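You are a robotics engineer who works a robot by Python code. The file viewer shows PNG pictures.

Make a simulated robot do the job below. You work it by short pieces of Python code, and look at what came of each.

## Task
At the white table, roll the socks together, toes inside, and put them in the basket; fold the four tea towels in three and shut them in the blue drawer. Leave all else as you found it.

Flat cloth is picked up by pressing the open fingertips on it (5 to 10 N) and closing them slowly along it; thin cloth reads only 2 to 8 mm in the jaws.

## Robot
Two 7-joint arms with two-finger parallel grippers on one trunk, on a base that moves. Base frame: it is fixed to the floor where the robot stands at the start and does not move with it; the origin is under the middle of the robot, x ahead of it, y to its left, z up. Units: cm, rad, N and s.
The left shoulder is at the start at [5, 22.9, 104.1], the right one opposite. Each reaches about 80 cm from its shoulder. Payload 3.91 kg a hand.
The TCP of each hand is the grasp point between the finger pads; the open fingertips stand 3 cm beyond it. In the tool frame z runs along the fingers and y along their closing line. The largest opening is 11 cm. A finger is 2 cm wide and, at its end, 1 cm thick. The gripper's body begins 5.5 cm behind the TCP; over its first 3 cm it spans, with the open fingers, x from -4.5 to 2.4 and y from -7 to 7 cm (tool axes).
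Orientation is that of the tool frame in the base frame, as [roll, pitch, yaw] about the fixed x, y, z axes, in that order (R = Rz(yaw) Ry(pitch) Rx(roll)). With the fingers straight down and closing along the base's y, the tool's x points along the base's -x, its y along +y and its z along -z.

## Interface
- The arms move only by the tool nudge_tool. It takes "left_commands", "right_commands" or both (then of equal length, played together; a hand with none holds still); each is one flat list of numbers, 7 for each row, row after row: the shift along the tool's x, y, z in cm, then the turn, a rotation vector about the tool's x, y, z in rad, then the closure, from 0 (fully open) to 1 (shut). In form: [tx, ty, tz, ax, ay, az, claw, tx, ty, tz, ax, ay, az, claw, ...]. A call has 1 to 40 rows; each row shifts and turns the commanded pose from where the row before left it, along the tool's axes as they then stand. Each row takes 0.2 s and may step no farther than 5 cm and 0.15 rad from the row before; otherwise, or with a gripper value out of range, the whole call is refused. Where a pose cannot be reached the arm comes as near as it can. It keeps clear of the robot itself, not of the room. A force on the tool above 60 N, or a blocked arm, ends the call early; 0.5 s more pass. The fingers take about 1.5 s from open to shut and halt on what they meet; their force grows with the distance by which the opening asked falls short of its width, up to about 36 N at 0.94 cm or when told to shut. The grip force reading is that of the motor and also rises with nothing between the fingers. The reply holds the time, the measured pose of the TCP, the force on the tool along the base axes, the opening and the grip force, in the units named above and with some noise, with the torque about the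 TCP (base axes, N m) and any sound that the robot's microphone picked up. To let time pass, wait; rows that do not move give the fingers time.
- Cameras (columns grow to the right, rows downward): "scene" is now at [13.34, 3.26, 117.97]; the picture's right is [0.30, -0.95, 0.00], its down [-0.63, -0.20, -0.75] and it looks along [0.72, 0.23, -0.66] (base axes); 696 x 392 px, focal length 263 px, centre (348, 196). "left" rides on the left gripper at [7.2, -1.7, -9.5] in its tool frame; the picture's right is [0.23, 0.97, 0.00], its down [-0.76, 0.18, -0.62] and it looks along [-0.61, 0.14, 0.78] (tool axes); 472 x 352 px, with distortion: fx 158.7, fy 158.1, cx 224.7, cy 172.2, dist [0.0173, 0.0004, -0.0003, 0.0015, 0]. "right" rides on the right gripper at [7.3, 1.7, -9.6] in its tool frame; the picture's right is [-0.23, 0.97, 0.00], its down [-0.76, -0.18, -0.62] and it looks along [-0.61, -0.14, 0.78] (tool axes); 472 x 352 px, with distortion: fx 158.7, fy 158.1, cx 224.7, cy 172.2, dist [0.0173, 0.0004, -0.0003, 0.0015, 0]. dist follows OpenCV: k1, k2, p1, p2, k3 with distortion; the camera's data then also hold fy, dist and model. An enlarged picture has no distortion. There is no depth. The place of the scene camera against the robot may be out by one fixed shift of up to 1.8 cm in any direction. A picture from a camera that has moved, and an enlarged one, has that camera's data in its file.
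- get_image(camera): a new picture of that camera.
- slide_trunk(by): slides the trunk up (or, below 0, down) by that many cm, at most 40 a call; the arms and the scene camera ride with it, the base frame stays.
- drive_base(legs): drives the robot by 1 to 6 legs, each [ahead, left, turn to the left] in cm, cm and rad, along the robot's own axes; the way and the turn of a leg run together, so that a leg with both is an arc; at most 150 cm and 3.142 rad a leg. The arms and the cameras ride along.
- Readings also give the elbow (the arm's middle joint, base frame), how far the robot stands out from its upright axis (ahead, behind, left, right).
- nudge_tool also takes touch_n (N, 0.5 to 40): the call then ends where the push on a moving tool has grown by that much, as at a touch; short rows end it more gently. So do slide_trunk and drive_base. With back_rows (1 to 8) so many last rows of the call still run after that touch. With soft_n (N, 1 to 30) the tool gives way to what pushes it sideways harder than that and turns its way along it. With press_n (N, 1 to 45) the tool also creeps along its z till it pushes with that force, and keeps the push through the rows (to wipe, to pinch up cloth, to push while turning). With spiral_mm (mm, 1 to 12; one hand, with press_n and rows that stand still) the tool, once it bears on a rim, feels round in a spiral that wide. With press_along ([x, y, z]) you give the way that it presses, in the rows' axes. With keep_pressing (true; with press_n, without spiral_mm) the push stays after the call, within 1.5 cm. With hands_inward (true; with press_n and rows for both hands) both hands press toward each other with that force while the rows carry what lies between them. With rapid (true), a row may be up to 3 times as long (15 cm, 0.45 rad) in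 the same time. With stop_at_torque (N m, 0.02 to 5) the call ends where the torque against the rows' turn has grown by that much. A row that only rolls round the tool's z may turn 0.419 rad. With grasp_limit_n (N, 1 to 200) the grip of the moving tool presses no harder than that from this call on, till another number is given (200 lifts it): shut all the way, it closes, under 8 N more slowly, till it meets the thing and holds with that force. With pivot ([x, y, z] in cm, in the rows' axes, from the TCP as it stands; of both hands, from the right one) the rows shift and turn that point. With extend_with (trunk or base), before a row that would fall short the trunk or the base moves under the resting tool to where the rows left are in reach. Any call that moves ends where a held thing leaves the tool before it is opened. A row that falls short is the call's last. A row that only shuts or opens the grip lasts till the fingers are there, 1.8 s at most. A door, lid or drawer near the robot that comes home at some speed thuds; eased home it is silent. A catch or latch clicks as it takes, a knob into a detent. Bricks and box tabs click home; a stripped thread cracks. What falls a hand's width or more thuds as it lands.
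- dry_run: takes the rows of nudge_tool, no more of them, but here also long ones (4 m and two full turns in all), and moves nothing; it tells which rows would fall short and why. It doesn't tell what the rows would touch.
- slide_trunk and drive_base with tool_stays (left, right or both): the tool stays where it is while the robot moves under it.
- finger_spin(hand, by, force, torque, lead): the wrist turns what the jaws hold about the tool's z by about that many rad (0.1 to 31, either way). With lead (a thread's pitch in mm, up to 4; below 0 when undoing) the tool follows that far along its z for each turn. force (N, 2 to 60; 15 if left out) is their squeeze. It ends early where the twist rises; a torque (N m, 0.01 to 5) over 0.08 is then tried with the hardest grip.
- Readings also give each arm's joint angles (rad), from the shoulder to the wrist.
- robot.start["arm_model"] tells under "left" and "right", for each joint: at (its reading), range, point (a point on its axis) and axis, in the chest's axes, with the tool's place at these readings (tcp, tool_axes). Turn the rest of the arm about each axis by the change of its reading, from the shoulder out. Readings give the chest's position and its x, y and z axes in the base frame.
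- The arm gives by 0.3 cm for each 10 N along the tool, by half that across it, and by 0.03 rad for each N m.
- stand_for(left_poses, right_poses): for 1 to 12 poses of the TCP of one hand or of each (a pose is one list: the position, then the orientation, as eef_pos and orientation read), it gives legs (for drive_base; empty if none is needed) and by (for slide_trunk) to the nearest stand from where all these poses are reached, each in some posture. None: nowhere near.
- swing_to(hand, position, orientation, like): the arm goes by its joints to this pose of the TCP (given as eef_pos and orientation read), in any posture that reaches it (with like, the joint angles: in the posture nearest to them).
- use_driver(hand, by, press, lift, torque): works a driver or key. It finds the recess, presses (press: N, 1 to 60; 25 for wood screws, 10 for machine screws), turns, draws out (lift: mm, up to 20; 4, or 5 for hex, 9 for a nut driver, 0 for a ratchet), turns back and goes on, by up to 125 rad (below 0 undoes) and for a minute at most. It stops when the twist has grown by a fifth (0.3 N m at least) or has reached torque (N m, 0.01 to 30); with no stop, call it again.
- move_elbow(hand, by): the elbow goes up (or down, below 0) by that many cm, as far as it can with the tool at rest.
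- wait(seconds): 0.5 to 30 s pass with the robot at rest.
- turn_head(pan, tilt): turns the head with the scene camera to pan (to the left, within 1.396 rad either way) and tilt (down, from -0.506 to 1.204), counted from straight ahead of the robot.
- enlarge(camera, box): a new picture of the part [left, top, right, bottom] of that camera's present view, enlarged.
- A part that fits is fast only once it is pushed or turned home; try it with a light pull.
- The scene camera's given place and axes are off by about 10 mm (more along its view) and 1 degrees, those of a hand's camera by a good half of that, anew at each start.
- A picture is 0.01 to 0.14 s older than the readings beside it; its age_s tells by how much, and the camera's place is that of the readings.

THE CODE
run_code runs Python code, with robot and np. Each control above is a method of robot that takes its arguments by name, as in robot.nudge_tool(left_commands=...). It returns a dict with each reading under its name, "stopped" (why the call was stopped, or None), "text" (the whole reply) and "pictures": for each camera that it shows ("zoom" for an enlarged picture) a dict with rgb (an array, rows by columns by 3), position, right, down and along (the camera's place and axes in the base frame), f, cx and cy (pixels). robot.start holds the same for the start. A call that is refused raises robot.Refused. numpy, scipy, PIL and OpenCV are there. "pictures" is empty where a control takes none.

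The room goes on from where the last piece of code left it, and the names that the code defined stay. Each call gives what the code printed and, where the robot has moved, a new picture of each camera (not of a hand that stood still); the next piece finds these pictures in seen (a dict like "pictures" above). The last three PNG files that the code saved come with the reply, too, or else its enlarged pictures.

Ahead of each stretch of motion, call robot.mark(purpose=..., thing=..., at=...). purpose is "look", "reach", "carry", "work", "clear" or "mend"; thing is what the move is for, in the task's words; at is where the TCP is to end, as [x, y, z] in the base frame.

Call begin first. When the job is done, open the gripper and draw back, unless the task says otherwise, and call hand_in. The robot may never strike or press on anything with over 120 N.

Request:
begin()

```text
The code runs in /workdir/runs/start0.
time: 0.0
left_eef_pos: [42.0, 34.94, 94.81]
left_orientation: [3.14, 0.009, -3.135]
left_ft_force: [0.0, 0.0, 0.0]
left_torque: [0.0, 0.0, 0.0]
left_width: 10.99
left_grasp_force: 0.1
left_joint angles: [-0.604, 2.086, 0.66, 1.848, 1.965, -1.443, 0.569]
left_elbow: [15.59, 49.3, 116.6]
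right_eef_pos: [40.96, -8.39, 96.42]
right_orientation: [-3.142, 0.002, 3.138]
right_ft_force: [0.0, 0.0, 0.0]
right_torque: [0.0, 0.0, 0.0]
right_width: 10.99
right_grasp_force: 0.0
right_joint angles: [1.841, 0.527, -1.529, 1.831, -1.3, 1.681, -1.815]
right_elbow: [31.81, -36.81, 111.61]
trunk travel left (down, up): [-26.1, 24.2]
robot x, y, heading: [0.1, 0.09, 0.002]
stands out: [46.0, 30.0, 57.0, 42.0]
chest position: [-0.0, -0.01, 104.07]
chest axes: [[1.0, 0.0, 0.0], [0.0, 1.0, 0.0], [0.0, 0.0, 1.0]]
head pan, tilt: [0.304, 0.719]
at 0 s; pictures: scene, right, left
```

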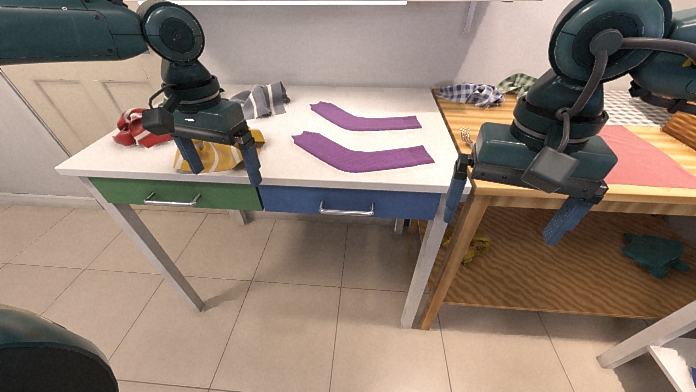

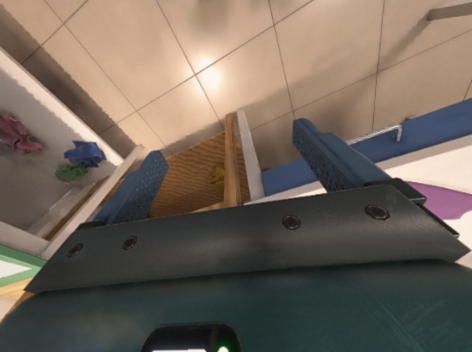

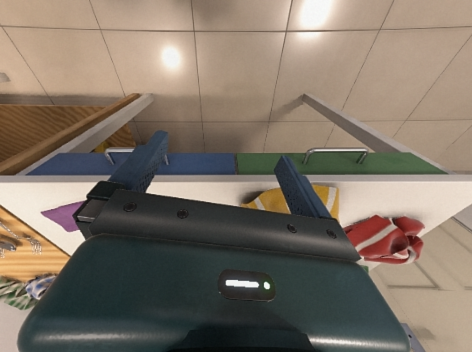

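```python
import numpy as np, cv2
from PIL import Image
print(robot.start.keys())
for k,v in robot.start['pictures'].items():
    print(k,{a:(b if a!='rgb' else b.shape) for a,b in v.items()})
print(robot.start['arm_model'])
r=robot.enlarge(camera='scene',box=[50,60,300,200]);Image.fromarray(r['pictures']['zoom']['rgb']).save('a.png')
print({a:(b if a!='rgb' else b.shape) for a,b in r['pictures']['zoom'].items()})
r=robot.enlarge(camera='scene',box=[250,70,500,230]);Image.fromarray(r['pictures']['zoom']['rgb']).save('b.png')
r=robot.enlarge(camera='scene',box=[420,50,696,250]);Image.fromarray(r['pictures']['zoom']['rgb']).save('c.png')
```

```text
dict_keys(['stopped', 'text', 'time', 'left_eef_pos', 'left_orientation', 'left_ft_force', 'left_torque', 'left_width', 'left_grasp_force', 'left_joint angles', 'left_elbow', 'right_eef_pos', 'right_orientation', 'right_ft_force', 'right_torque', 'right_width', 'right_grasp_force', 'right_joint angles', 'right_elbow', 'trunk travel left (down, up)', 'robot x, y, heading', 'stands out', 'chest position', 'chest axes', 'head pan, tilt', 'pictures', 'arm_model'])
scene {'position': array([ 13.34,   3.26, 117.97]), 'right': array([ 0.2993, -0.9542,  0.    ]), 'down': array([-0.6287, -0.1972, -0.7522]), 'along': array([ 0.7178,  0.2251, -0.6589]), 'f': 263.4, 'cx': 348.0, 'cy': 196.0, 'age_s': 0.027, 'rgb': (392, 696, 3)}
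right {'position': array([ 33.7 ,  -6.71, 105.95]), 'right': array([ 2.294e-01,  9.733e-01, -5.000e-04]), 'down': array([ 0.7595, -0.1786,  0.6255]), 'along': array([ 0.6087, -0.1438, -0.7802]), 'f': 158.7, 'cx': 224.7, 'cy': 172.2, 'fy': 158.1, 'dist': array([ 0.0173,  0.0004, -0.0003,  0.0015,  0.    ]), 'model': 'radial', 'age_s': 0.055, 'rgb': (352, 472, 3)}
left {'position': array([ 34.76,  33.08, 104.1 ]), 'right': array([-0.2347,  0.972 , -0.0013]), 'down': array([0.7543, 0.183 , 0.6305]), 'along': array([ 0.6131,  0.147 , -0.7762]), 'f': 158.7, 'cx': 224.7, 'cy': 172.2, 'fy': 158.1, 'dist': array([ 0.0173,  0.0004, -0.0003,  0.0015,  0.    ]), 'model': 'radial', 'age_s': 0.029, 'rgb': (352, 472, 3)}
{'left': {'at': [-0.60388, 2.08602, 0.66026, 1.8483, 1.96594, -1.44374, 0.56968], 'range': [[-1.15192, 2.96706], [-0.40143, 2.56563], [-2.56563, 2.56563], [0.03491, 2.51327], [-2.86234, 2.86234], [-2.00713, 2.00713], [-3.00197, 3.00197]], 'point': [[5.0, 16.46, 0.0], [5.0, 22.9, 0.0], [7.6, 30.99, 3.77], [15.58, 49.27, 12.56], [24.71, 45.7, 12.18], [41.84, 34.91, 9.73], [41.89, 34.92, 4.23]], 'axis': [[0.0, -1.0, 0.0], [0.8231, 0.0, -0.5679], [-0.2798, -0.8702, -0.4056], [0.1145, 0.3892, -0.914], [-0.8401, 0.529, 0.12], [-0.5334, -0.8458, -0.0058], [-0.0088, -0.0013, 1.0]], 'slides': [False, False, False, False, False, False, False], 'tcp': [42.01, 34.94, -9.27], 'tool_axes': [[-0.9999, -0.007, -0.0088], [-0.007, 1.0, 0.0013], [0.0088, 0.0013, -1.0]]}, 'right': {'at': [1.84202, 0.52726, -1.52891, 1.83033, -1.29957, 1.68075, -1.81584], 'range': [[-1.15192, 2.96706], [-0.40143, 2.56563], [-2.56563, 2.56563], [0.03491, 2.51327], [-2.86234, 2.86234], [-2.00713, 2.00713], [-3.00197, 3.00197]], 'point': [[5.0, -16.46, 0.0], [5.0, -22.9, 0.0], [12.74, -27.58, 2.15], [31.76,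 -36.77, 7.53], [35.95, -28.05, 9.12], [40.92, -8.39, 11.36], [40.93, -8.39, 5.86]], 'axis': [[0.0, -1.0, 0.0], [0.268, 0.0, -0.9634], [0.8326, -0.5031, 0.2316], [-0.288, -0.0362, 0.9569], [0.2436, 0.9637, 0.1097], [-0.9694, 0.2453, -0.0025], [0.0024, -0.0007, -1.0]], 'slides': [False, False, False, False, False, False, False], 'tcp': [40.96, -8.4, -7.64], 'tool_axes': [[-1.0, 0.0027, -0.0024], [0.0027, 1.0, -0.0007], [0.0024, -0.0007, -1.0]]}}
{'position': array([ 13.34,   3.26, 117.97]), 'right': array([ 0.2993, -0.9542,  0.    ]), 'down': array([-0.6287, -0.1972, -0.7522]), 'along': array([ 0.7178,  0.2251, -0.6589]), 'f': 733.3, 'cx': 829.6, 'cy': 379.7, 'age_s': 0.027, 'rgb': (392, 696, 3)}
at 0 s; pictures: a.png, b.png, c.png
```

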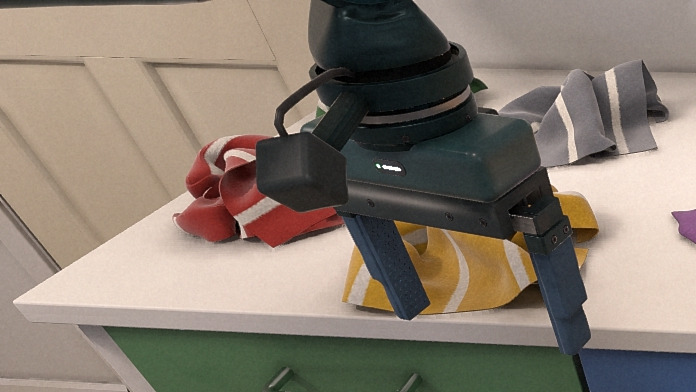

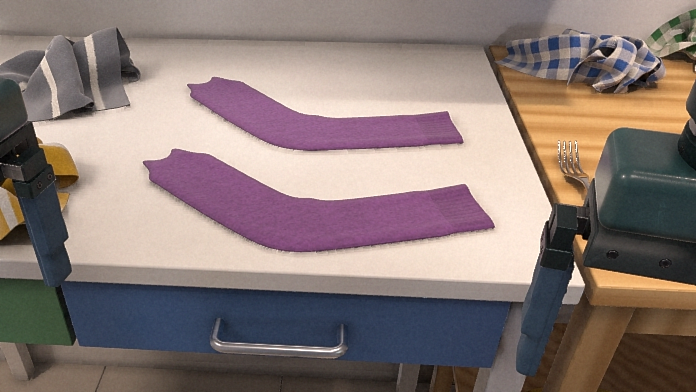

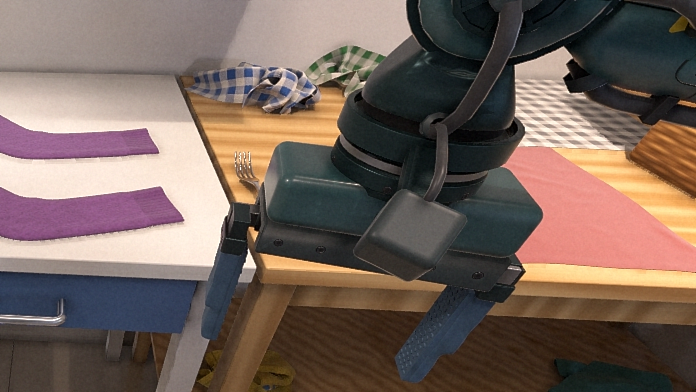

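```python
import numpy as np, cv2
from PIL import Image
from scipy.spatial.transform import Rotation as Ro
np.set_printoptions(precision=2,suppress=True,linewidth=150)
def ray(p,u,v):
    x=(u-p['cx'])/p['f']; y=(v-p['cy'])/p.get('fy',p['f'])
    if 'dist' in p and p['dist'] is not None:
        K=np.array([[p['f'],0,p['cx']],[0,p.get('fy',p['f']),p['cy']],[0,0,1.]])
        x,y=cv2.undistortPoints(np.array([[[u,v]]],float),K,np.array(p['dist'],float))[0,0]
    d=np.array(p['right'])*x+np.array(p['down'])*y+np.array(p['along'])
    return np.array(p['position'],float),d/np.linalg.norm(d)
def onz(p,u,v,z):
    o,d=ray(p,u,v); return o+d*(z-o[2])/d[2]
def onx(p,u,v,x):
    o,d=ray(p,u,v); return o+d*(x-o[0])/d[0]
def proj(p,P):
    P=np.atleast_2d(np.array(P,float))-np.array(p['position'])
    X=P@np.array(p['right']);Y=P@np.array(p['down']);Z=P@np.array(p['along'])
    x=X/Z;y=Y/Z
    if 'dist' in p and p['dist'] is not None:
        k1,k2,p1,p2,k3=p['dist'];r2=x*x+y*y;k=1+k1*r2+k2*r2*r2+k3*r2**3
        x,y=x*k+2*p1*x*y+p2*(r2+2*x*x),y*k+p1*(r2+2*y*y)+2*p2*x*y
    return np.stack([p['cx']+p['f']*x,p['cy']+p.get('fy',p['f'])*y],-1)
def tri(*obs):
    A=np.zeros((3,3));b=np.zeros(3);rs=[]
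    for p,u,v in obs:
        o,d=ray(p,u,v);M=np.eye(3)-np.outer(d,d);A+=M;b+=M@o;rs.append((o,d))
    P=np.linalg.solve(A,b)
    return P,[float(np.linalg.norm(np.cross(P-o,d))) for o,d in rs]
def save(p,n,s=1):
    im=Image.fromarray(p['rgb'] if isinstance(p,dict) else p)
    if s!=1: im=im.resize((int(im.width*s),int(im.height*s)),Image.LANCZOS)
    im.save(n)
S0=robot.start['pictures']
print(tri((S0['scene'],263,186),(S0['left'],236,174)))
print(tri((S0['scene'],56,169),(S0['left'],471,177)))
robot.mark(purpose='look',thing='basket')
r=robot.turn_head(pan=1.1,tilt=0.6)
print(r['text'])
H1=robot.get_image(camera='scene')['pictures']['scene'];save(H1,'a.png',1.5)
```

```text
(array([59.42, 41.93, 72.86]), [0.06818532509335978, 0.06818532509335158])
(array([45.93, 96.51, 75.12]), [1.1326963886039036, 1.1326963886038859])
time: 1.5
left_eef_pos: [42.0, 34.94, 94.81]
left_orientation: [3.14, 0.009, -3.135]
left_ft_force: [0.1, 0.0, 0.1]
left_torque: [0.0, 0.01, 0.0]
left_width: 10.99
left_grasp_force: 0.1
left_joint angles: [-0.604, 2.086, 0.66, 1.848, 1.965, -1.443, 0.569]
left_elbow: [15.59, 49.3, 116.6]
right_eef_pos: [40.96, -8.39, 96.42]
right_orientation: [-3.142, 0.002, 3.138]
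right_ft_force: [-0.1, -0.1, 0.2]
right_torque: [0.01, -0.01, 0.0]
right_width: 10.99
right_grasp_force: 0.2
right_joint angles: [1.841, 0.527, -1.529, 1.831, -1.3, 1.681, -1.815]
right_elbow: [31.81, -36.81, 111.61]
trunk travel left (down, up): [-26.1, 24.2]
robot x, y, heading: [0.1, 0.09, 0.002]
stands out: [46.0, 30.0, 57.0, 42.0]
chest position: [-0.0, -0.01, 104.07]
chest axes: [[1.0, 0.0, 0.0], [0.0, 1.0, 0.0], [0.0, 0.0, 1.0]]
head pan, tilt: [1.1, 0.6]
at 2 s; pictures: scene, a.png
```

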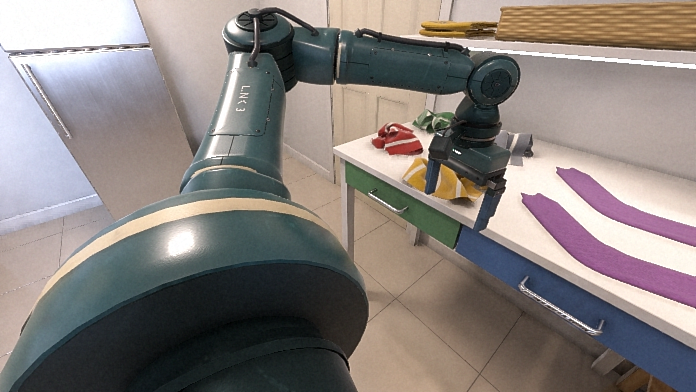

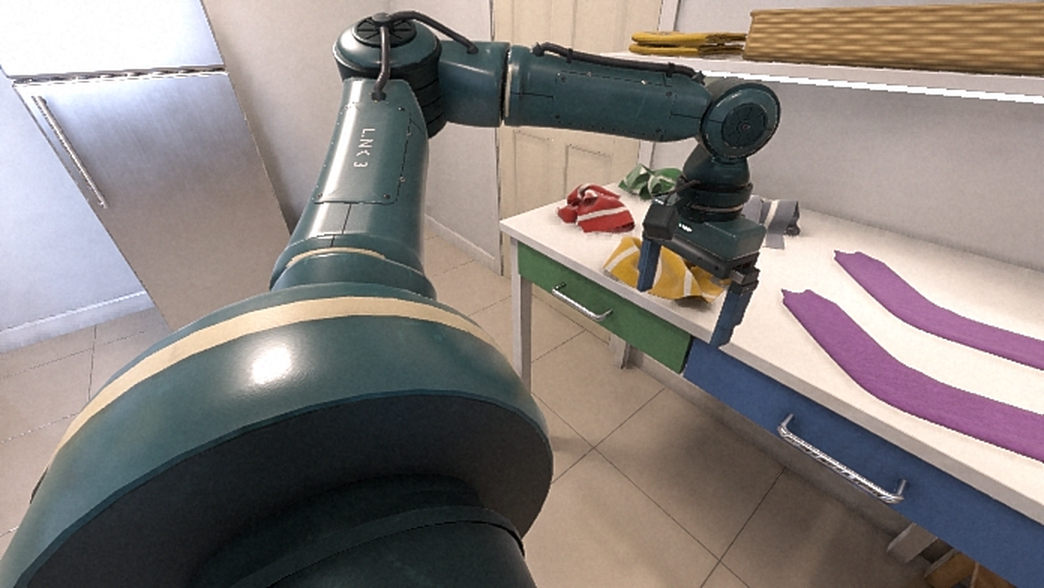

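```python
robot.mark(purpose='look',thing='basket')
r=robot.turn_head(pan=0.45,tilt=0.3)
H2=robot.get_image(camera='scene')['pictures']['scene'];save(H2,'a.png',1.7)
print({a:b for a,b in H2.items() if a!='rgb'})
print({a:b for a,b in H1.items() if a!='rgb'})
```

```text
{'position': array([ 14.19,   5.43, 122.94]), 'right': array([ 0.43, -0.9 ,  0.  ]), 'down': array([-0.27, -0.13, -0.95]), 'along': array([ 0.86,  0.41, -0.3 ]), 'f': 263.4, 'cx': 348.0, 'cy': 196.0, 'age_s': 0.027}
{'position': array([  8.2 ,  10.31, 119.32]), 'right': array([ 0.89, -0.45,  0.  ]), 'down': array([-0.26, -0.5 , -0.83]), 'along': array([ 0.38,  0.74, -0.56]), 'f': 263.4, 'cx': 348.0, 'cy': 196.0, 'age_s': 0.027}
at 3 s; pictures: scene, a.png
```

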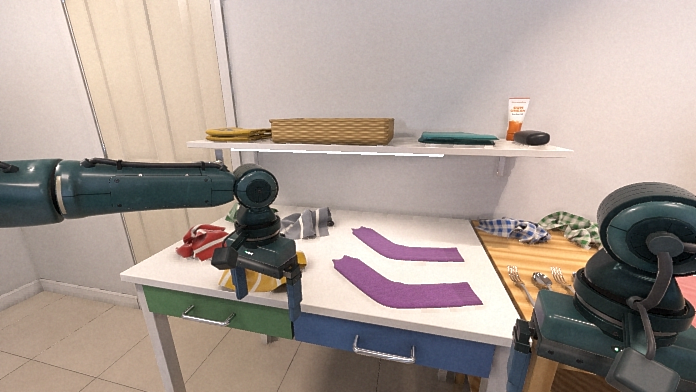

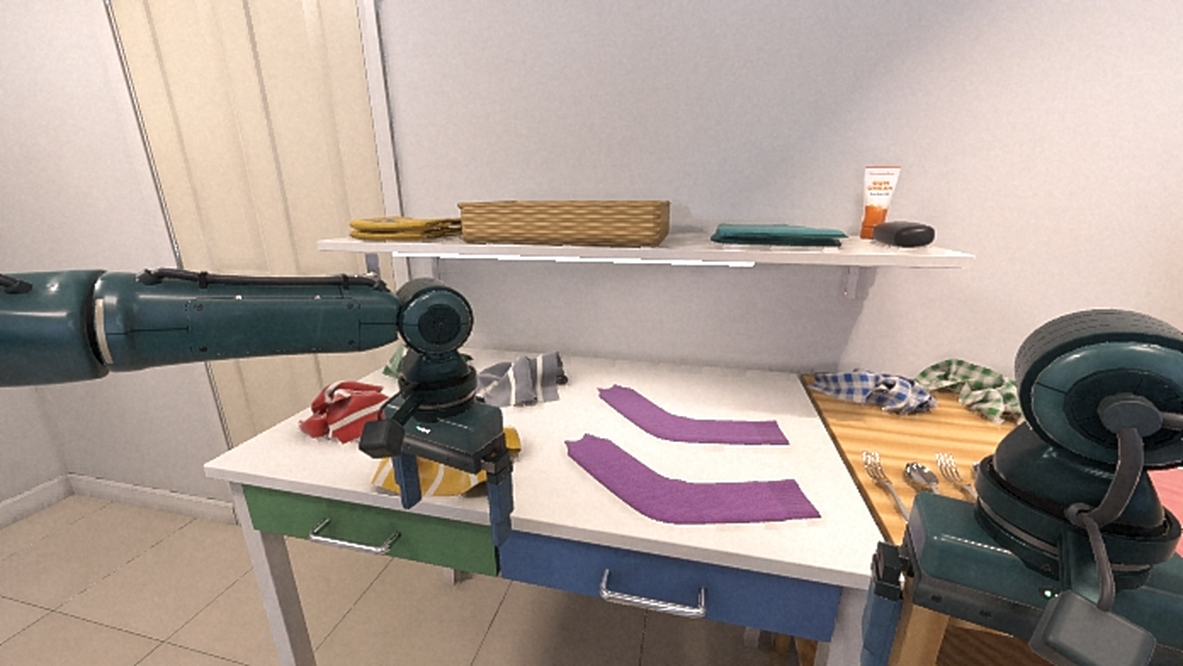

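```python
def zoom(box,name,cam='scene',s=1):
    p=robot.enlarge(camera=cam,box=box)['pictures']['zoom'];save(p,name,s);return p
Z1=zoom([180,90,410,180],'a.png',s=1.5)
Z2=zoom([110,190,350,350],'b.png',s=1.5)
Z3=zoom([280,200,550,392],'c.png',s=1.5)
for z in (73,75,77):
  print(z)
  for nm,p,uv in [('FL',S0['scene'],(56,168)),('FL',H2,(121,274)),('FL',H1,(334,147)),('BR',S0['scene'],(430,88)),('BR',H2,(469,219)),('F',S0['scene'],(263,180)),('F',S0['scene'],(440,186))]:
    print(nm,onz(p,*uv,z))
```

```text
73
FL [ 48.51 104.54  73.  ]
FL [ 49.21 104.73  73.  ]
FL [ 50.56 106.47  73.  ]
BR [150.47   4.4   73.  ]
BR [150.24   4.09  73.  ]
F [61.7  43.23 73.  ]
F [73.71 -3.92 73.  ]
75
FL [ 46.95 100.04  75.  ]
FL [ 47.8  100.75  75.  ]
FL [ 48.73 102.32  75.  ]
BR [144.37   4.35  75.  ]
BR [144.8    4.14  75.  ]
F [59.55 41.45 75.  ]
F [71.03 -3.6  75.  ]
77
FL [45.39 95.53 77.  ]
FL [46.4  96.78 77.  ]
FL [46.9  98.17 77.  ]
BR [138.27   4.3   77.  ]
BR [139.35   4.2   77.  ]
F [57.4  39.67 77.  ]
F [68.34 -3.28 77.  ]
at 3 s; pictures: a.png, b.png, c.png
```

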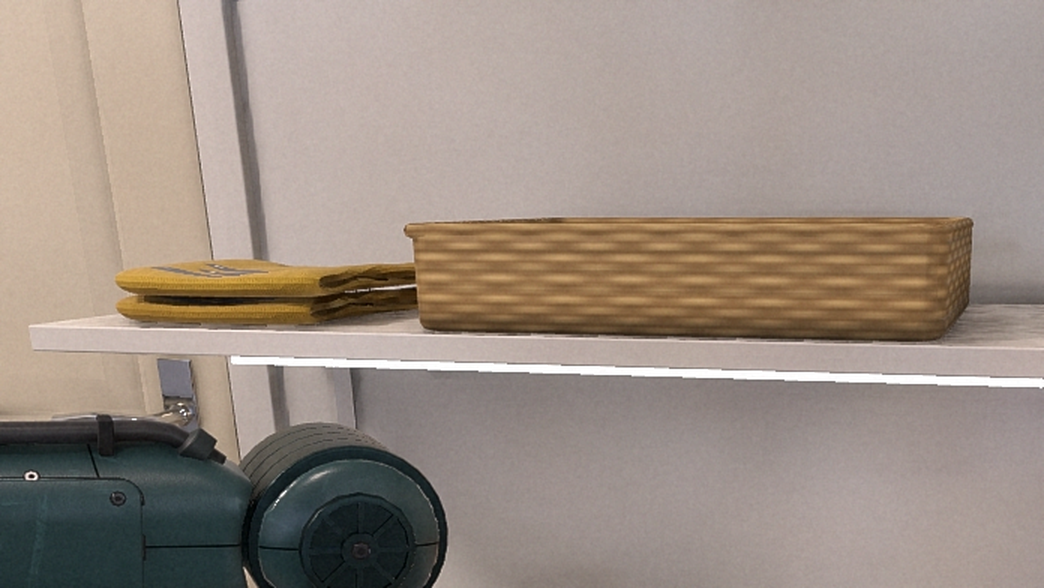

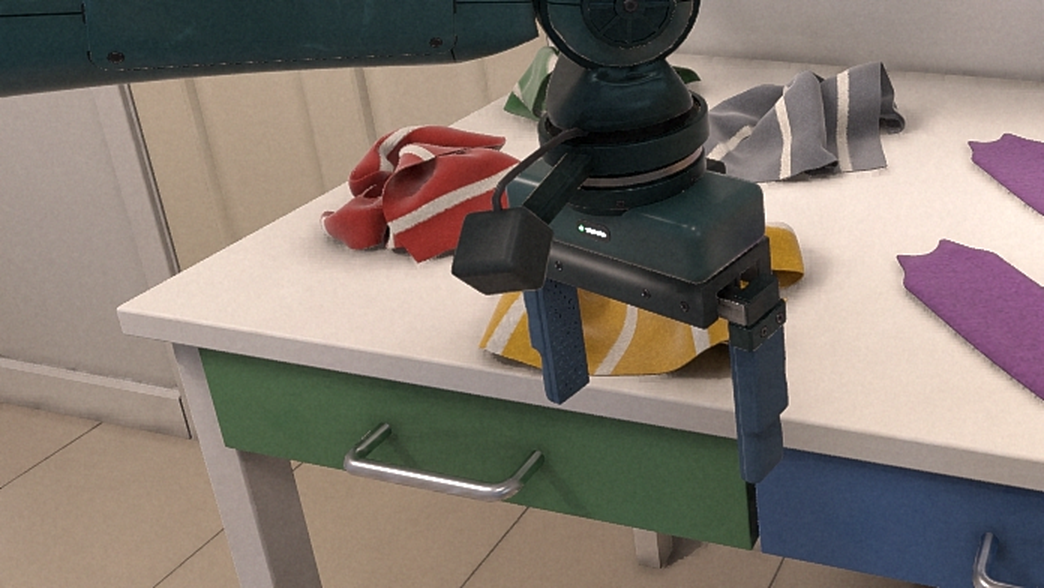

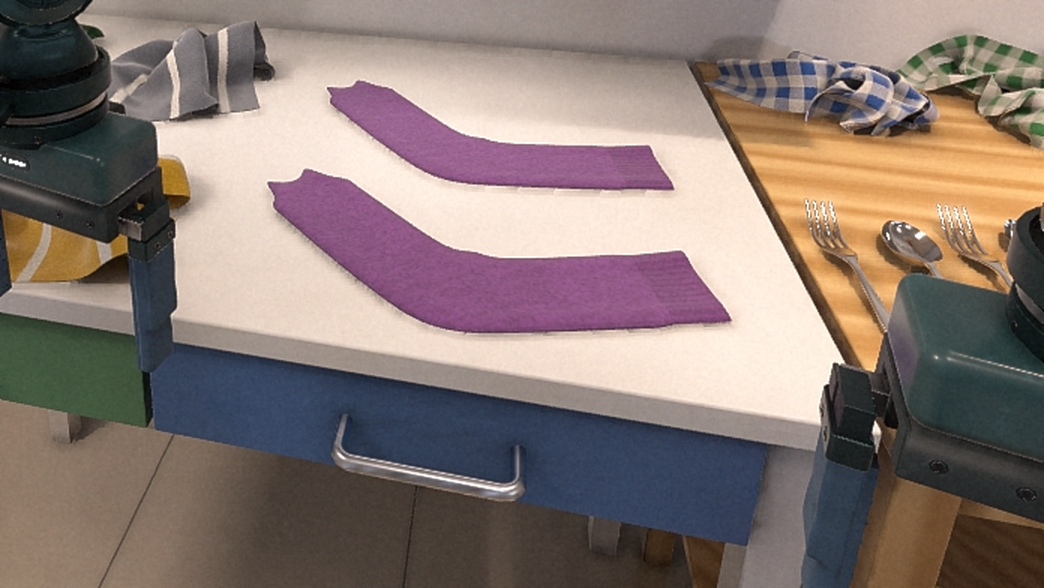

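```python
save(S0['left'],'a.png',2.5);save(S0['right'],'b.png',2.5);save(S0['scene'],'c.png',2)
```

```text
at 3 s; pictures: a.png, b.png, c.png
```

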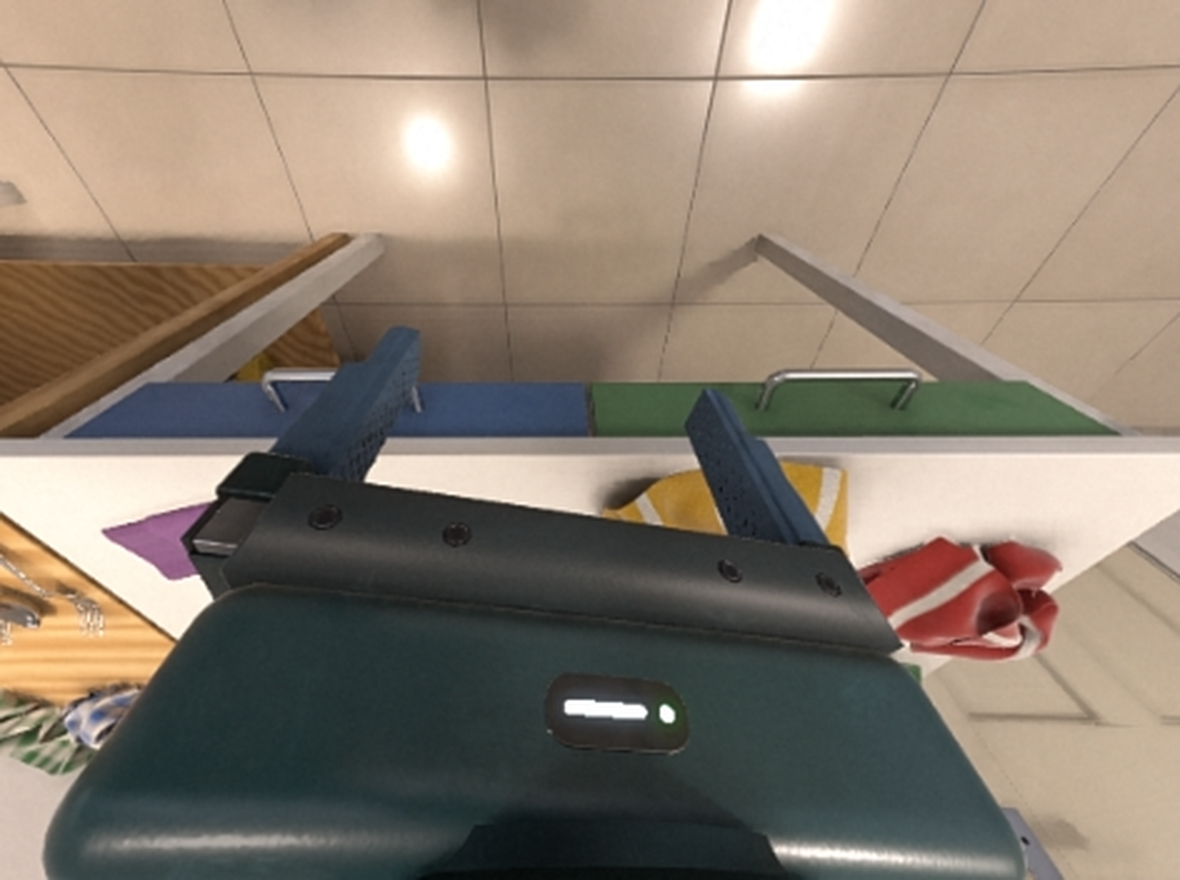

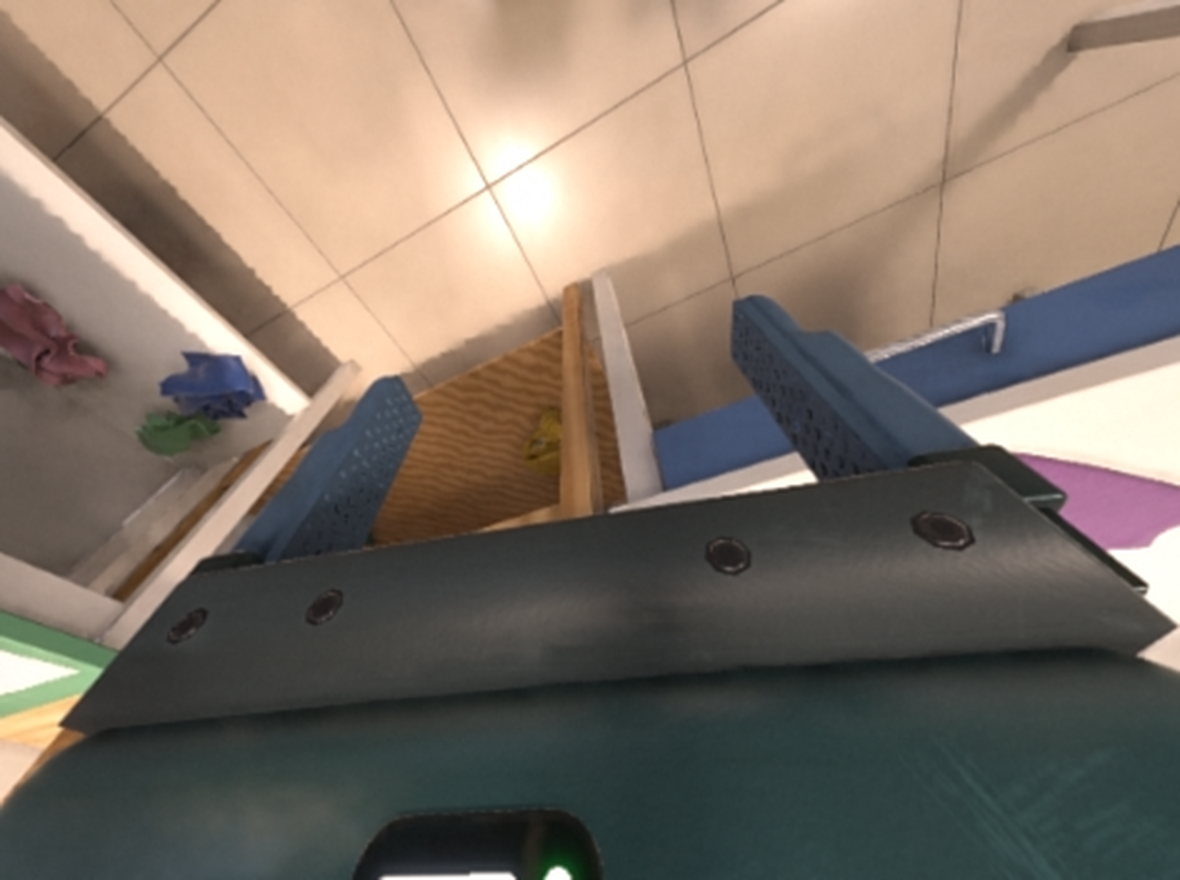

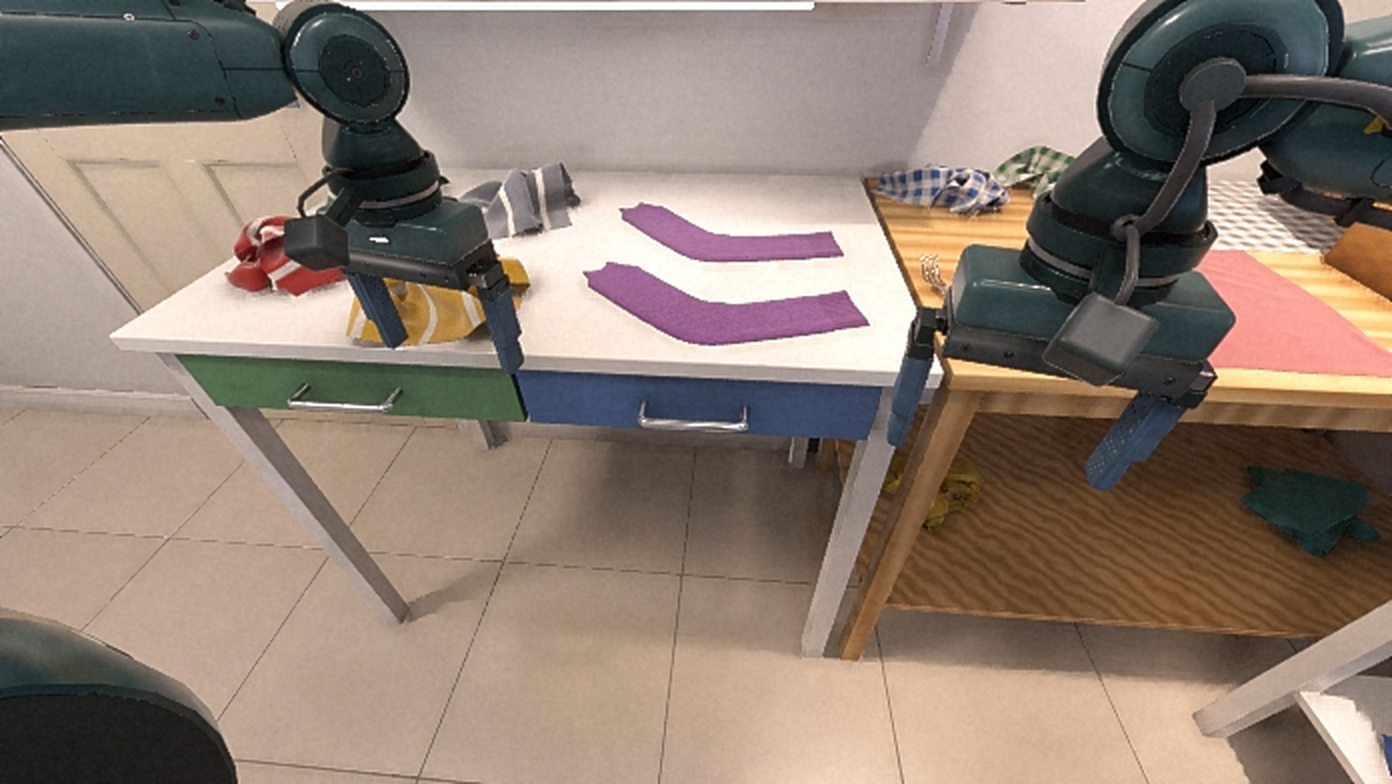

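```python
s,l,rr=S0['scene'],S0['left'],S0['right']
print('cuff',tri((s,869/2,324/2),(l,104/2.5,531/2.5)))
print('cuff2',tri((s,848/2,291/2),(l,170/2.5,580/2.5)))
print('red corner',tri((s,295/2,296/2),(l,940/2.5,537/2.5)))
print('yellow corner',tri((s,346/2,338/2),(l,847/2.5,471/2.5)))
print('blue handle L base',tri((s,642/2,403/2),(l,418/2.5,411/2.5),(rr,996/2.5,350/2.5)))
print('blue handle R base',tri((s,745/2,408/2),(l,282/2.5,409/2.5)))
print('blue handle R cor',tri((s,745/2,428/2),(l,266/2.5,376/2.5)))
print('drawer BR',tri((s,866/2,438/2),(l,148/2.5,383/2.5),(rr,656/2.5,433/2.5)))
print('drawer BL',tri((s,529/2,421/2),(l,585/2.5,383/2.5)))
print('legL',onz(s,402/2,622/2,0),onz(l,760/2.5,236/2.5,0),onz(rr,1070/2.5,50/2.5,0))
print('legR',onz(s,815/2,657/2,0),onz(l,372/2.5,234/2.5,0),onz(rr,602/2.5,273/2.5,0))
for z in (74,75,76,77):
    a=onz(l,50/2.5,455/2.5,z);b=onz(l,1150/2.5,452/2.5,z);print(z,a,b,np.arctan2(a[0]-b[0],b[1]-a[1]))
    a=onz(s,880/2,372/2,z);b=onz(s,112/2,337/2,z);print(z,a,b,np.arctan2(a[0]-b[0],b[1]-a[1]))
# shelf
print('basket FL top',tri((H2,271,119.5),(H1,500,8)))
print('basket FL bot',tri((H2,272.5,142),(H1,497,39)))
```

```text
cuff (array([74.39, -0.96, 80.47]), [0.6133655567842833, 0.6133655567842679])
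cuff2 (array([81.39,  2.42, 80.89]), [0.7028312879954094, 0.7028312879953903])
red corner (array([60.59, 80.76, 77.36]), [0.3220846371394422, 0.32208463713941266])
yellow corner (array([55.42, 66.78, 75.98]), [0.06013478862554989, 0.06013478862553151])
blue handle L base (array([58.22, 25.02, 74.27]), [1.1619201508257322, 0.8041006116353728, 0.6169244563734608])
blue handle R base (array([62.96, 12.01, 72.24]), [0.609679066437088, 0.6096790664370947])
blue handle R cor (array([59.52, 11.18, 72.05]), [0.5431114969395682, 0.5431114969395533])
drawer BR (array([65.86, -3.06, 68.65]), [0.7874886380887804, 0.6341646952323476, 0.4799031323053137])
drawer BL (array([56.88, 41.18, 66.54]), [0.28685934004239666, 0.286859340042404])
legL [46.35 83.5   0.  ] [47.23 84.75  0.  ] [48.6  87.72 -0.  ]
legR [66.7  -6.94 -0.  ] [68.52 -5.77  0.  ] [67.72 -4.11  0.  ]
74 [ 73.81 -10.57  74.  ] [47.67 95.26 74.  ] 0.24219660664378037
74 [72.37 -3.76 74.  ] [ 47.56 102.02  74.  ] 0.2303833648172086
75 [72.51 -9.12 75.  ] [47.24 93.19 75.  ] 0.24219660664378045
75 [71.03 -3.6  75.  ] [46.78 99.77 75.  ] 0.23038336481720847
76 [71.22 -7.67 76.  ] [46.81 91.13 76.  ] 0.2421966066437804
76 [69.68 -3.44 76.  ] [46.   97.52 76.  ] 0.2303833648172086
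77 [69.92 -6.22 77.  ] [46.38 89.06 77.  ] 0.24219660664378032
77 [68.34 -3.28 77.  ] [45.22 95.28 77.  ] 0.23038336481720859
basket FL top (array([ 99.28,  80.74, 121.15]), [0.3170817530942954, 0.31708175309426706])
basket FL bot (array([ 85.25,  68.34, 113.88]), [0.045790831183400375, 0.045790831183422684])
at 3 s; pictures: none, as the robot has not moved
```

```python
TH=0.235
RT=Ro.from_euler('z',TH).as_matrix()
def T2B(p): return np.array(p,float)@RT.T
def B2T(p): return np.array(p,float)@RT
ZT=77.0
def topview(p,name=None,xr=(55,145),yr=(-40,95),z=None,sc=8,grid=10,marks=()):
    z=ZT if z is None else z
    xs=np.arange(xr[1],xr[0],-1/sc);ys=np.arange(yr[1],yr[0],-1/sc)
    Y,X=np.meshgrid(ys,xs)
    P=T2B(np.stack([X.ravel(),Y.ravel(),np.full(X.size,z)],-1))
    uv=proj(p,P).astype(np.float32).reshape(X.shape+(2,))
    Zc=((P-np.array(p['position']))@np.array(p['along'])).reshape(X.shape)
    uv[Zc<1]=-100
    im=cv2.remap(np.ascontiguousarray(p['rgb']),uv[...,0],uv[...,1],cv2.INTER_CUBIC)
    raw=im.copy()
    if grid:
        ov=im.copy()
        for x in range(int(np.ceil(xr[0]/grid)*grid),int(xr[1])+1,grid):
            v=int((xr[1]-x)*sc);cv2.line(ov,(0,v),(im.shape[1],v),(0,160,255),1)
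        for y in range(int(np.ceil(yr[0]/grid)*grid),int(yr[1])+1,grid):
            u=int((yr[1]-y)*sc);cv2.line(ov,(u,0),(u,im.shape[0]),(0,160,255),1)
        im=cv2.addWeighted(im,0.6,ov,0.4,0)
        for x in range(int(np.ceil(xr[0]/grid)*grid),int(xr[1])+1,grid):
            v=int((xr[1]-x)*sc);cv2.putText(im,str(x),(2,v-2),0,0.45,(0,0,255),1,cv2.LINE_AA)
        for y in range(int(np.ceil(yr[0]/grid)*grid),int(yr[1])+1,grid):
            u=int((yr[1]-y)*sc);cv2.putText(im,str(y),(u+2,12),0,0.45,(0,0,255),1,cv2.LINE_AA)
    for m in marks:
        cv2.drawMarker(im,(int((yr[1]-m[1])*sc),int((xr[1]-m[0])*sc)),(255,0,0),cv2.MARKER_CROSS,12,1)
    if name: save(im,name)
    return raw
topview(H2,'a.png');topview(S0['scene'],'b.png');topview(S0['left'],'c.png');
```

```text
at 3 s; pictures: a.png, b.png, c.png
```

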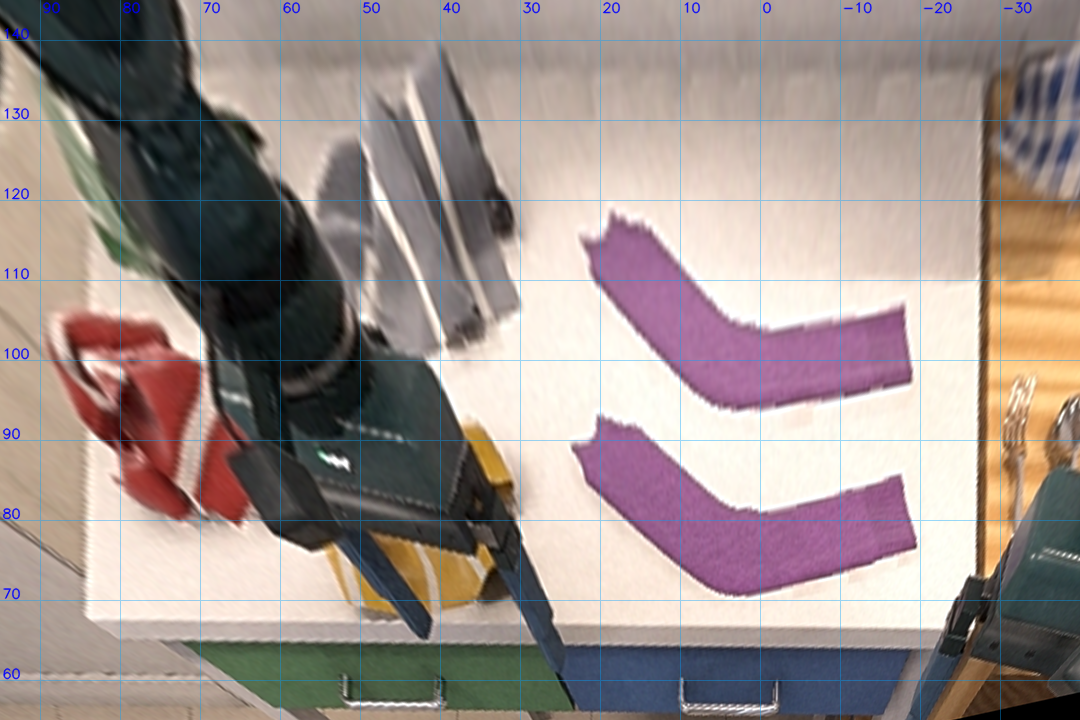

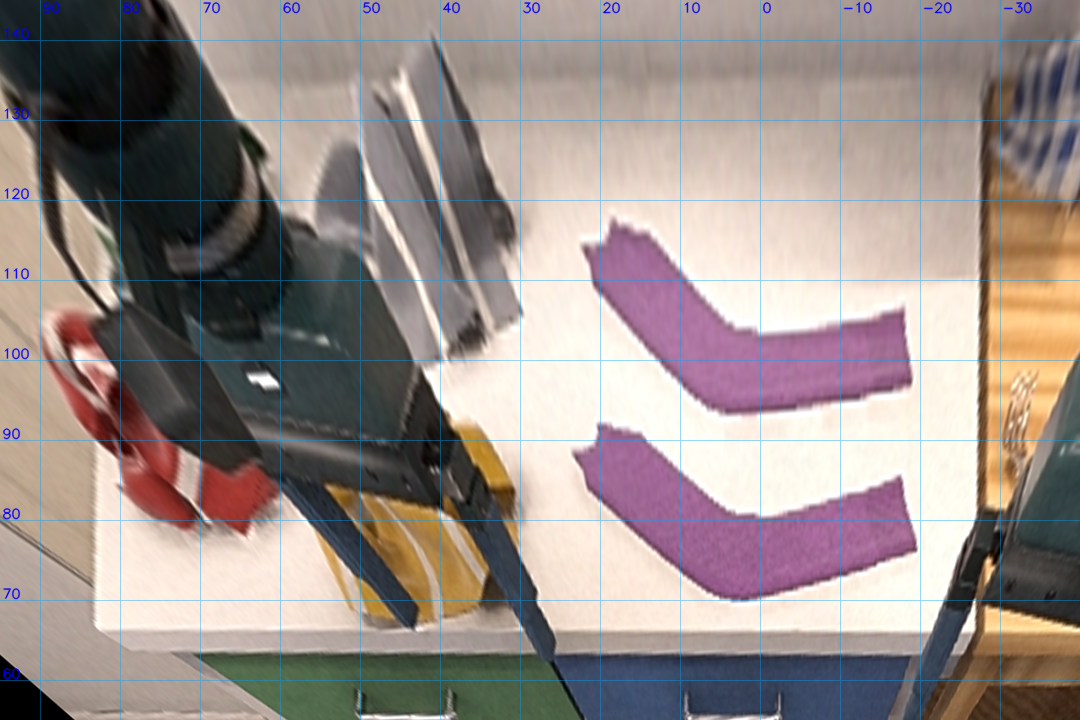

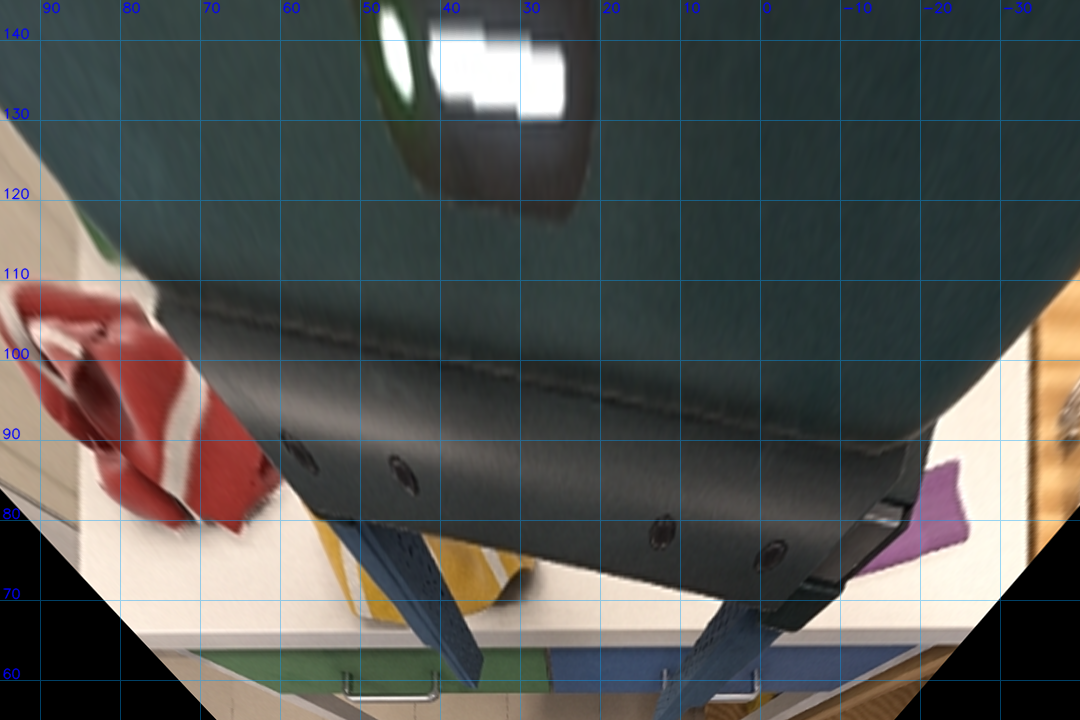

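```python
ST=dict(robot.start)
def pose(h,st=None):
    st=st or ST
    return np.array(st[h+'_eef_pos'],float),Ro.from_euler('xyz',st[h+'_orientation']).as_matrix()
def fingerpts(h,st=None):
    st=st or ST
    p,R=pose(h,st);w=st[h+'_width']/2;out=[]
    for s_ in (-1,1):
        out.append(np.array([p+R@np.array([x,s_*(w+y),z]) for z in (3,0) for x,y in ((-1,0),(1,0),(1,1),(-1,1))]))
    return out
def overlay(p,hs,name,s=1,st=None):
    im=np.array(Image.fromarray(p['rgb']).resize((int(p['rgb'].shape[1]*s),int(p['rgb'].shape[0]*s)),Image.LANCZOS))
    for h in hs:
        for F in fingerpts(h,st):
            uv=((proj(p,F)+0.0)*s).round().astype(int)
            for a,b in [(0,1),(1,2),(2,3),(3,0),(0,4),(1,5),(2,6),(3,7)]:
                cv2.line(im,tuple(map(int,uv[a])),tuple(map(int,uv[b])),(0,255,0),1)
    save(im,name)
ZL=zoom([215,250,325,330],'a.png');overlay(ZL,['left'],'a.png',1.5)
overlay(S0['left'],['left'],'b.png',2.5);overlay(S0['scene'],['left','right'],'c.png',2.5)
```

```text
at 3 s; pictures: a.png, b.png, c.png
```

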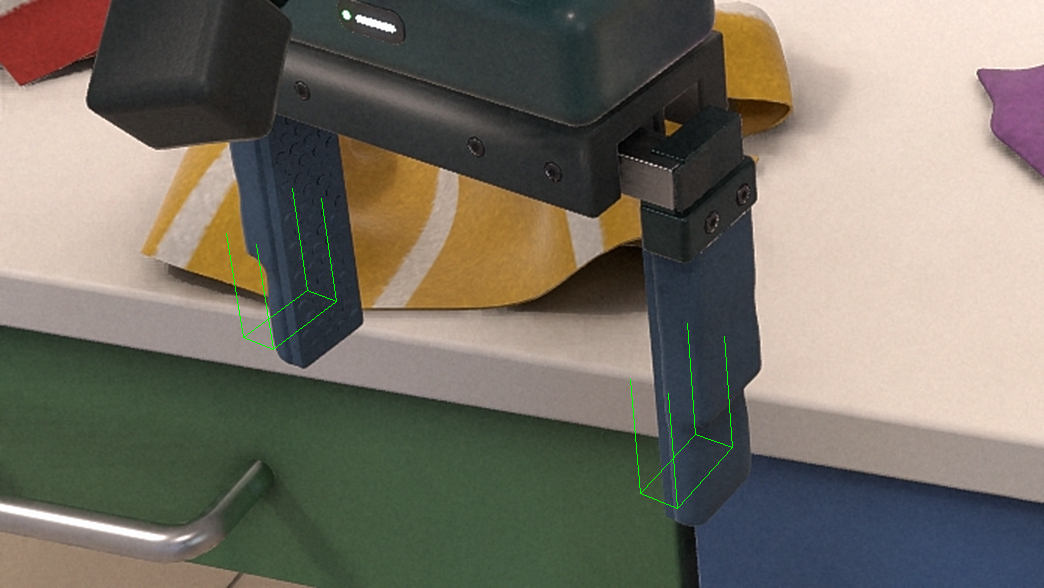

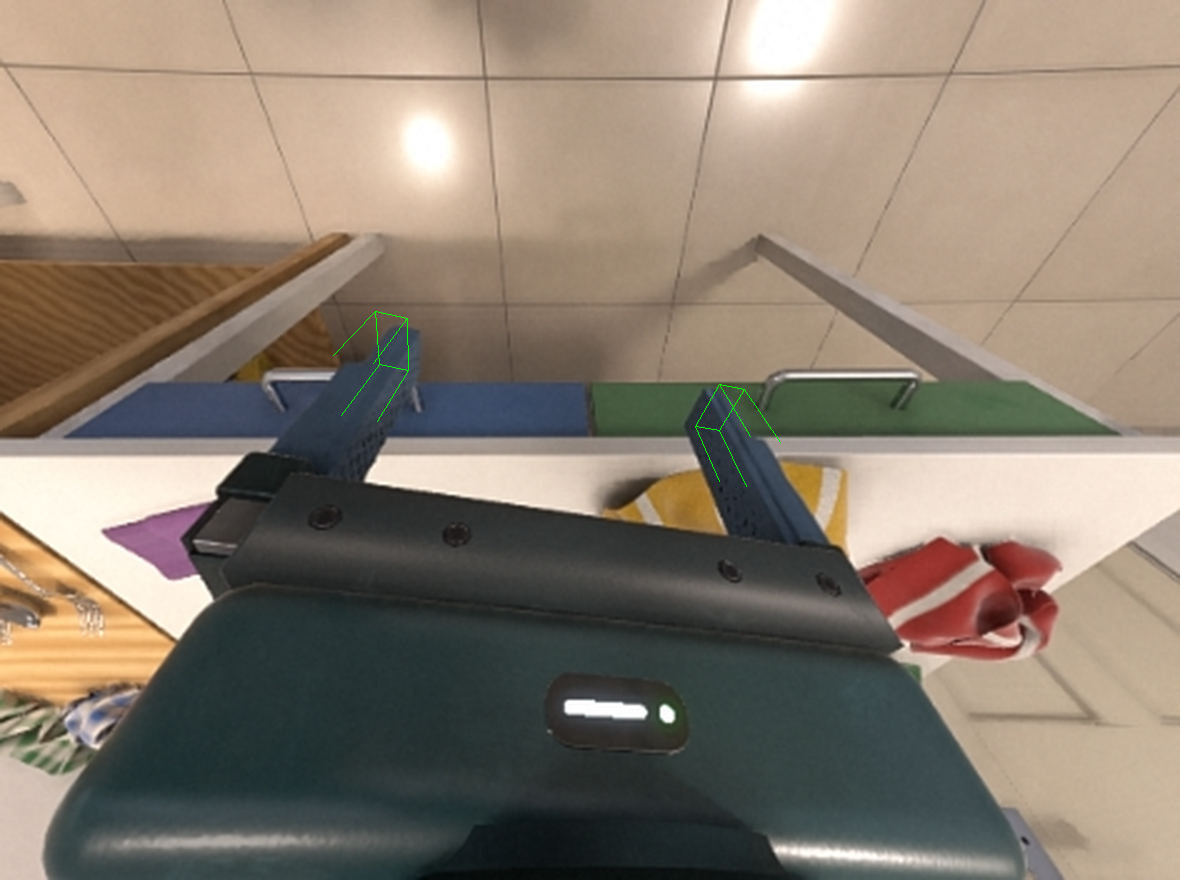

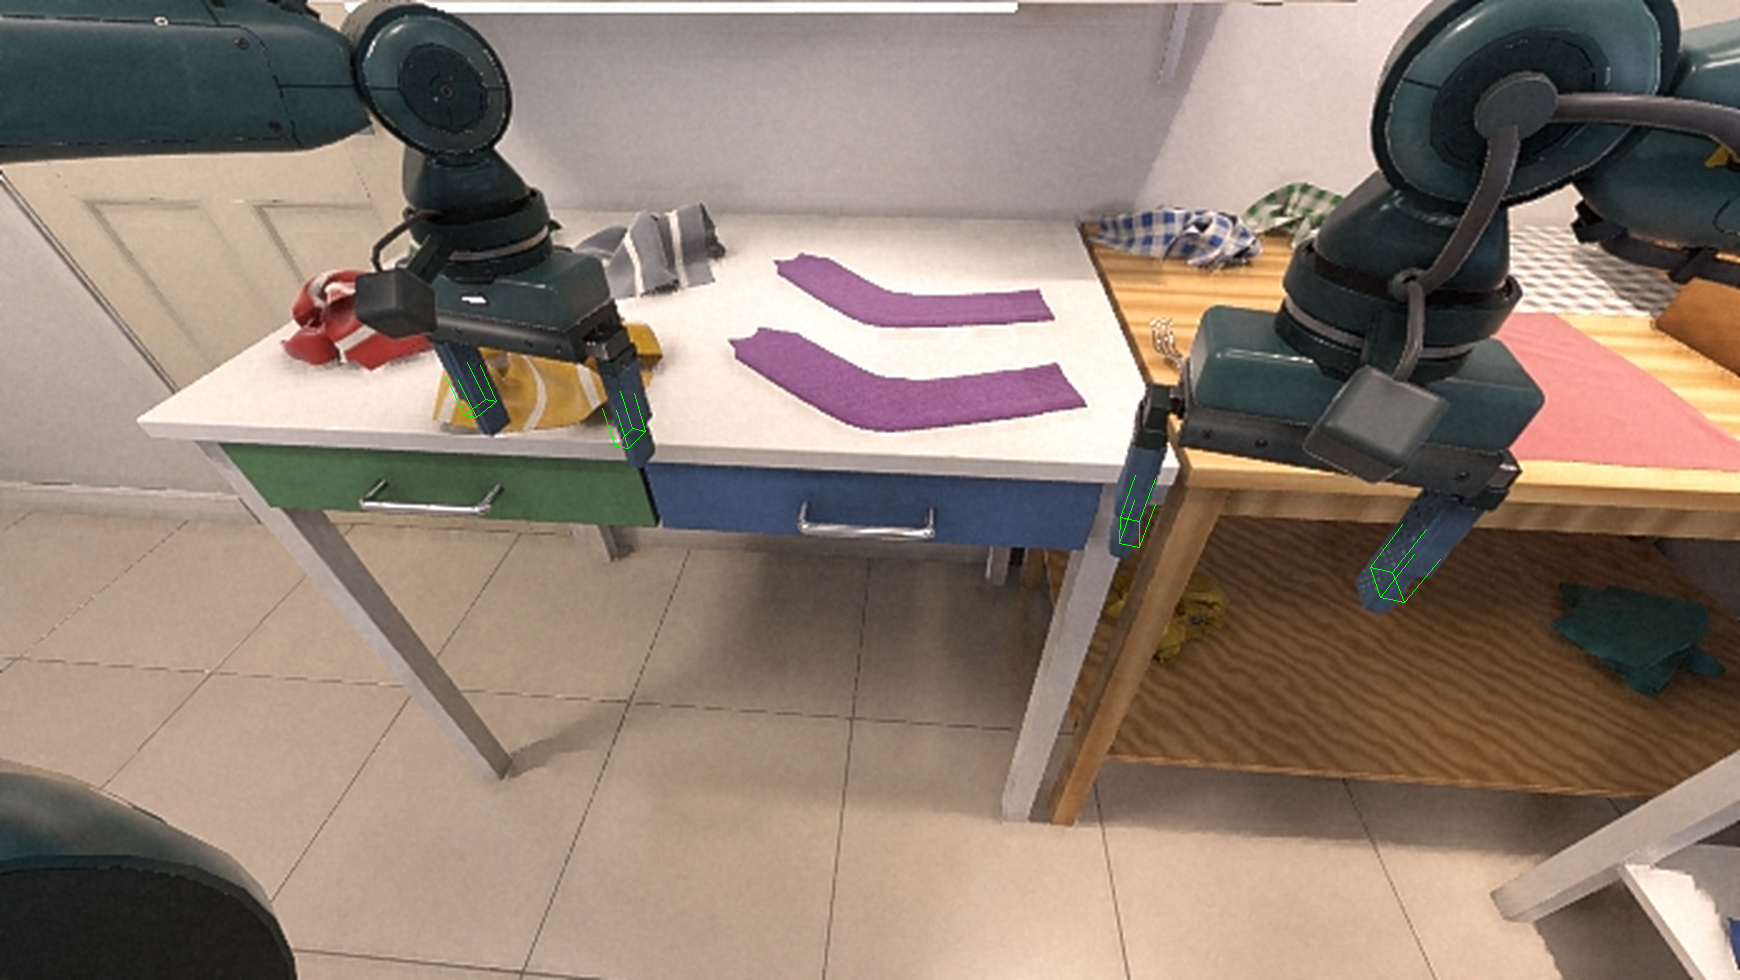

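```python
ZLs=ZL
ZR=zoom([480,250,696,392],'b.png');overlay(ZR,['right'],'b.png',1.5)
Zsh=zoom([380,85,590,185],'c.png',s=1.5)
robot.mark(purpose='look',thing='white table')
r=robot.turn_head(pan=0.0,tilt=1.1)
H3=robot.get_image(camera='scene')['pictures']['scene'];save(H3,'a.png',1.7)
print({a:b for a,b in H3.items() if a!='rgb'})
```

```text
{'position': array([ 10.77,  -0.  , 114.38]), 'right': array([ 0., -1.,  0.]), 'down': array([-0.89, -0.  , -0.46]), 'along': array([ 0.46,  0.  , -0.89]), 'f': 263.4, 'cx': 348.0, 'cy': 196.0, 'age_s': 0.027}
at 4 s; pictures: scene, b.png, c.png, a.png
```

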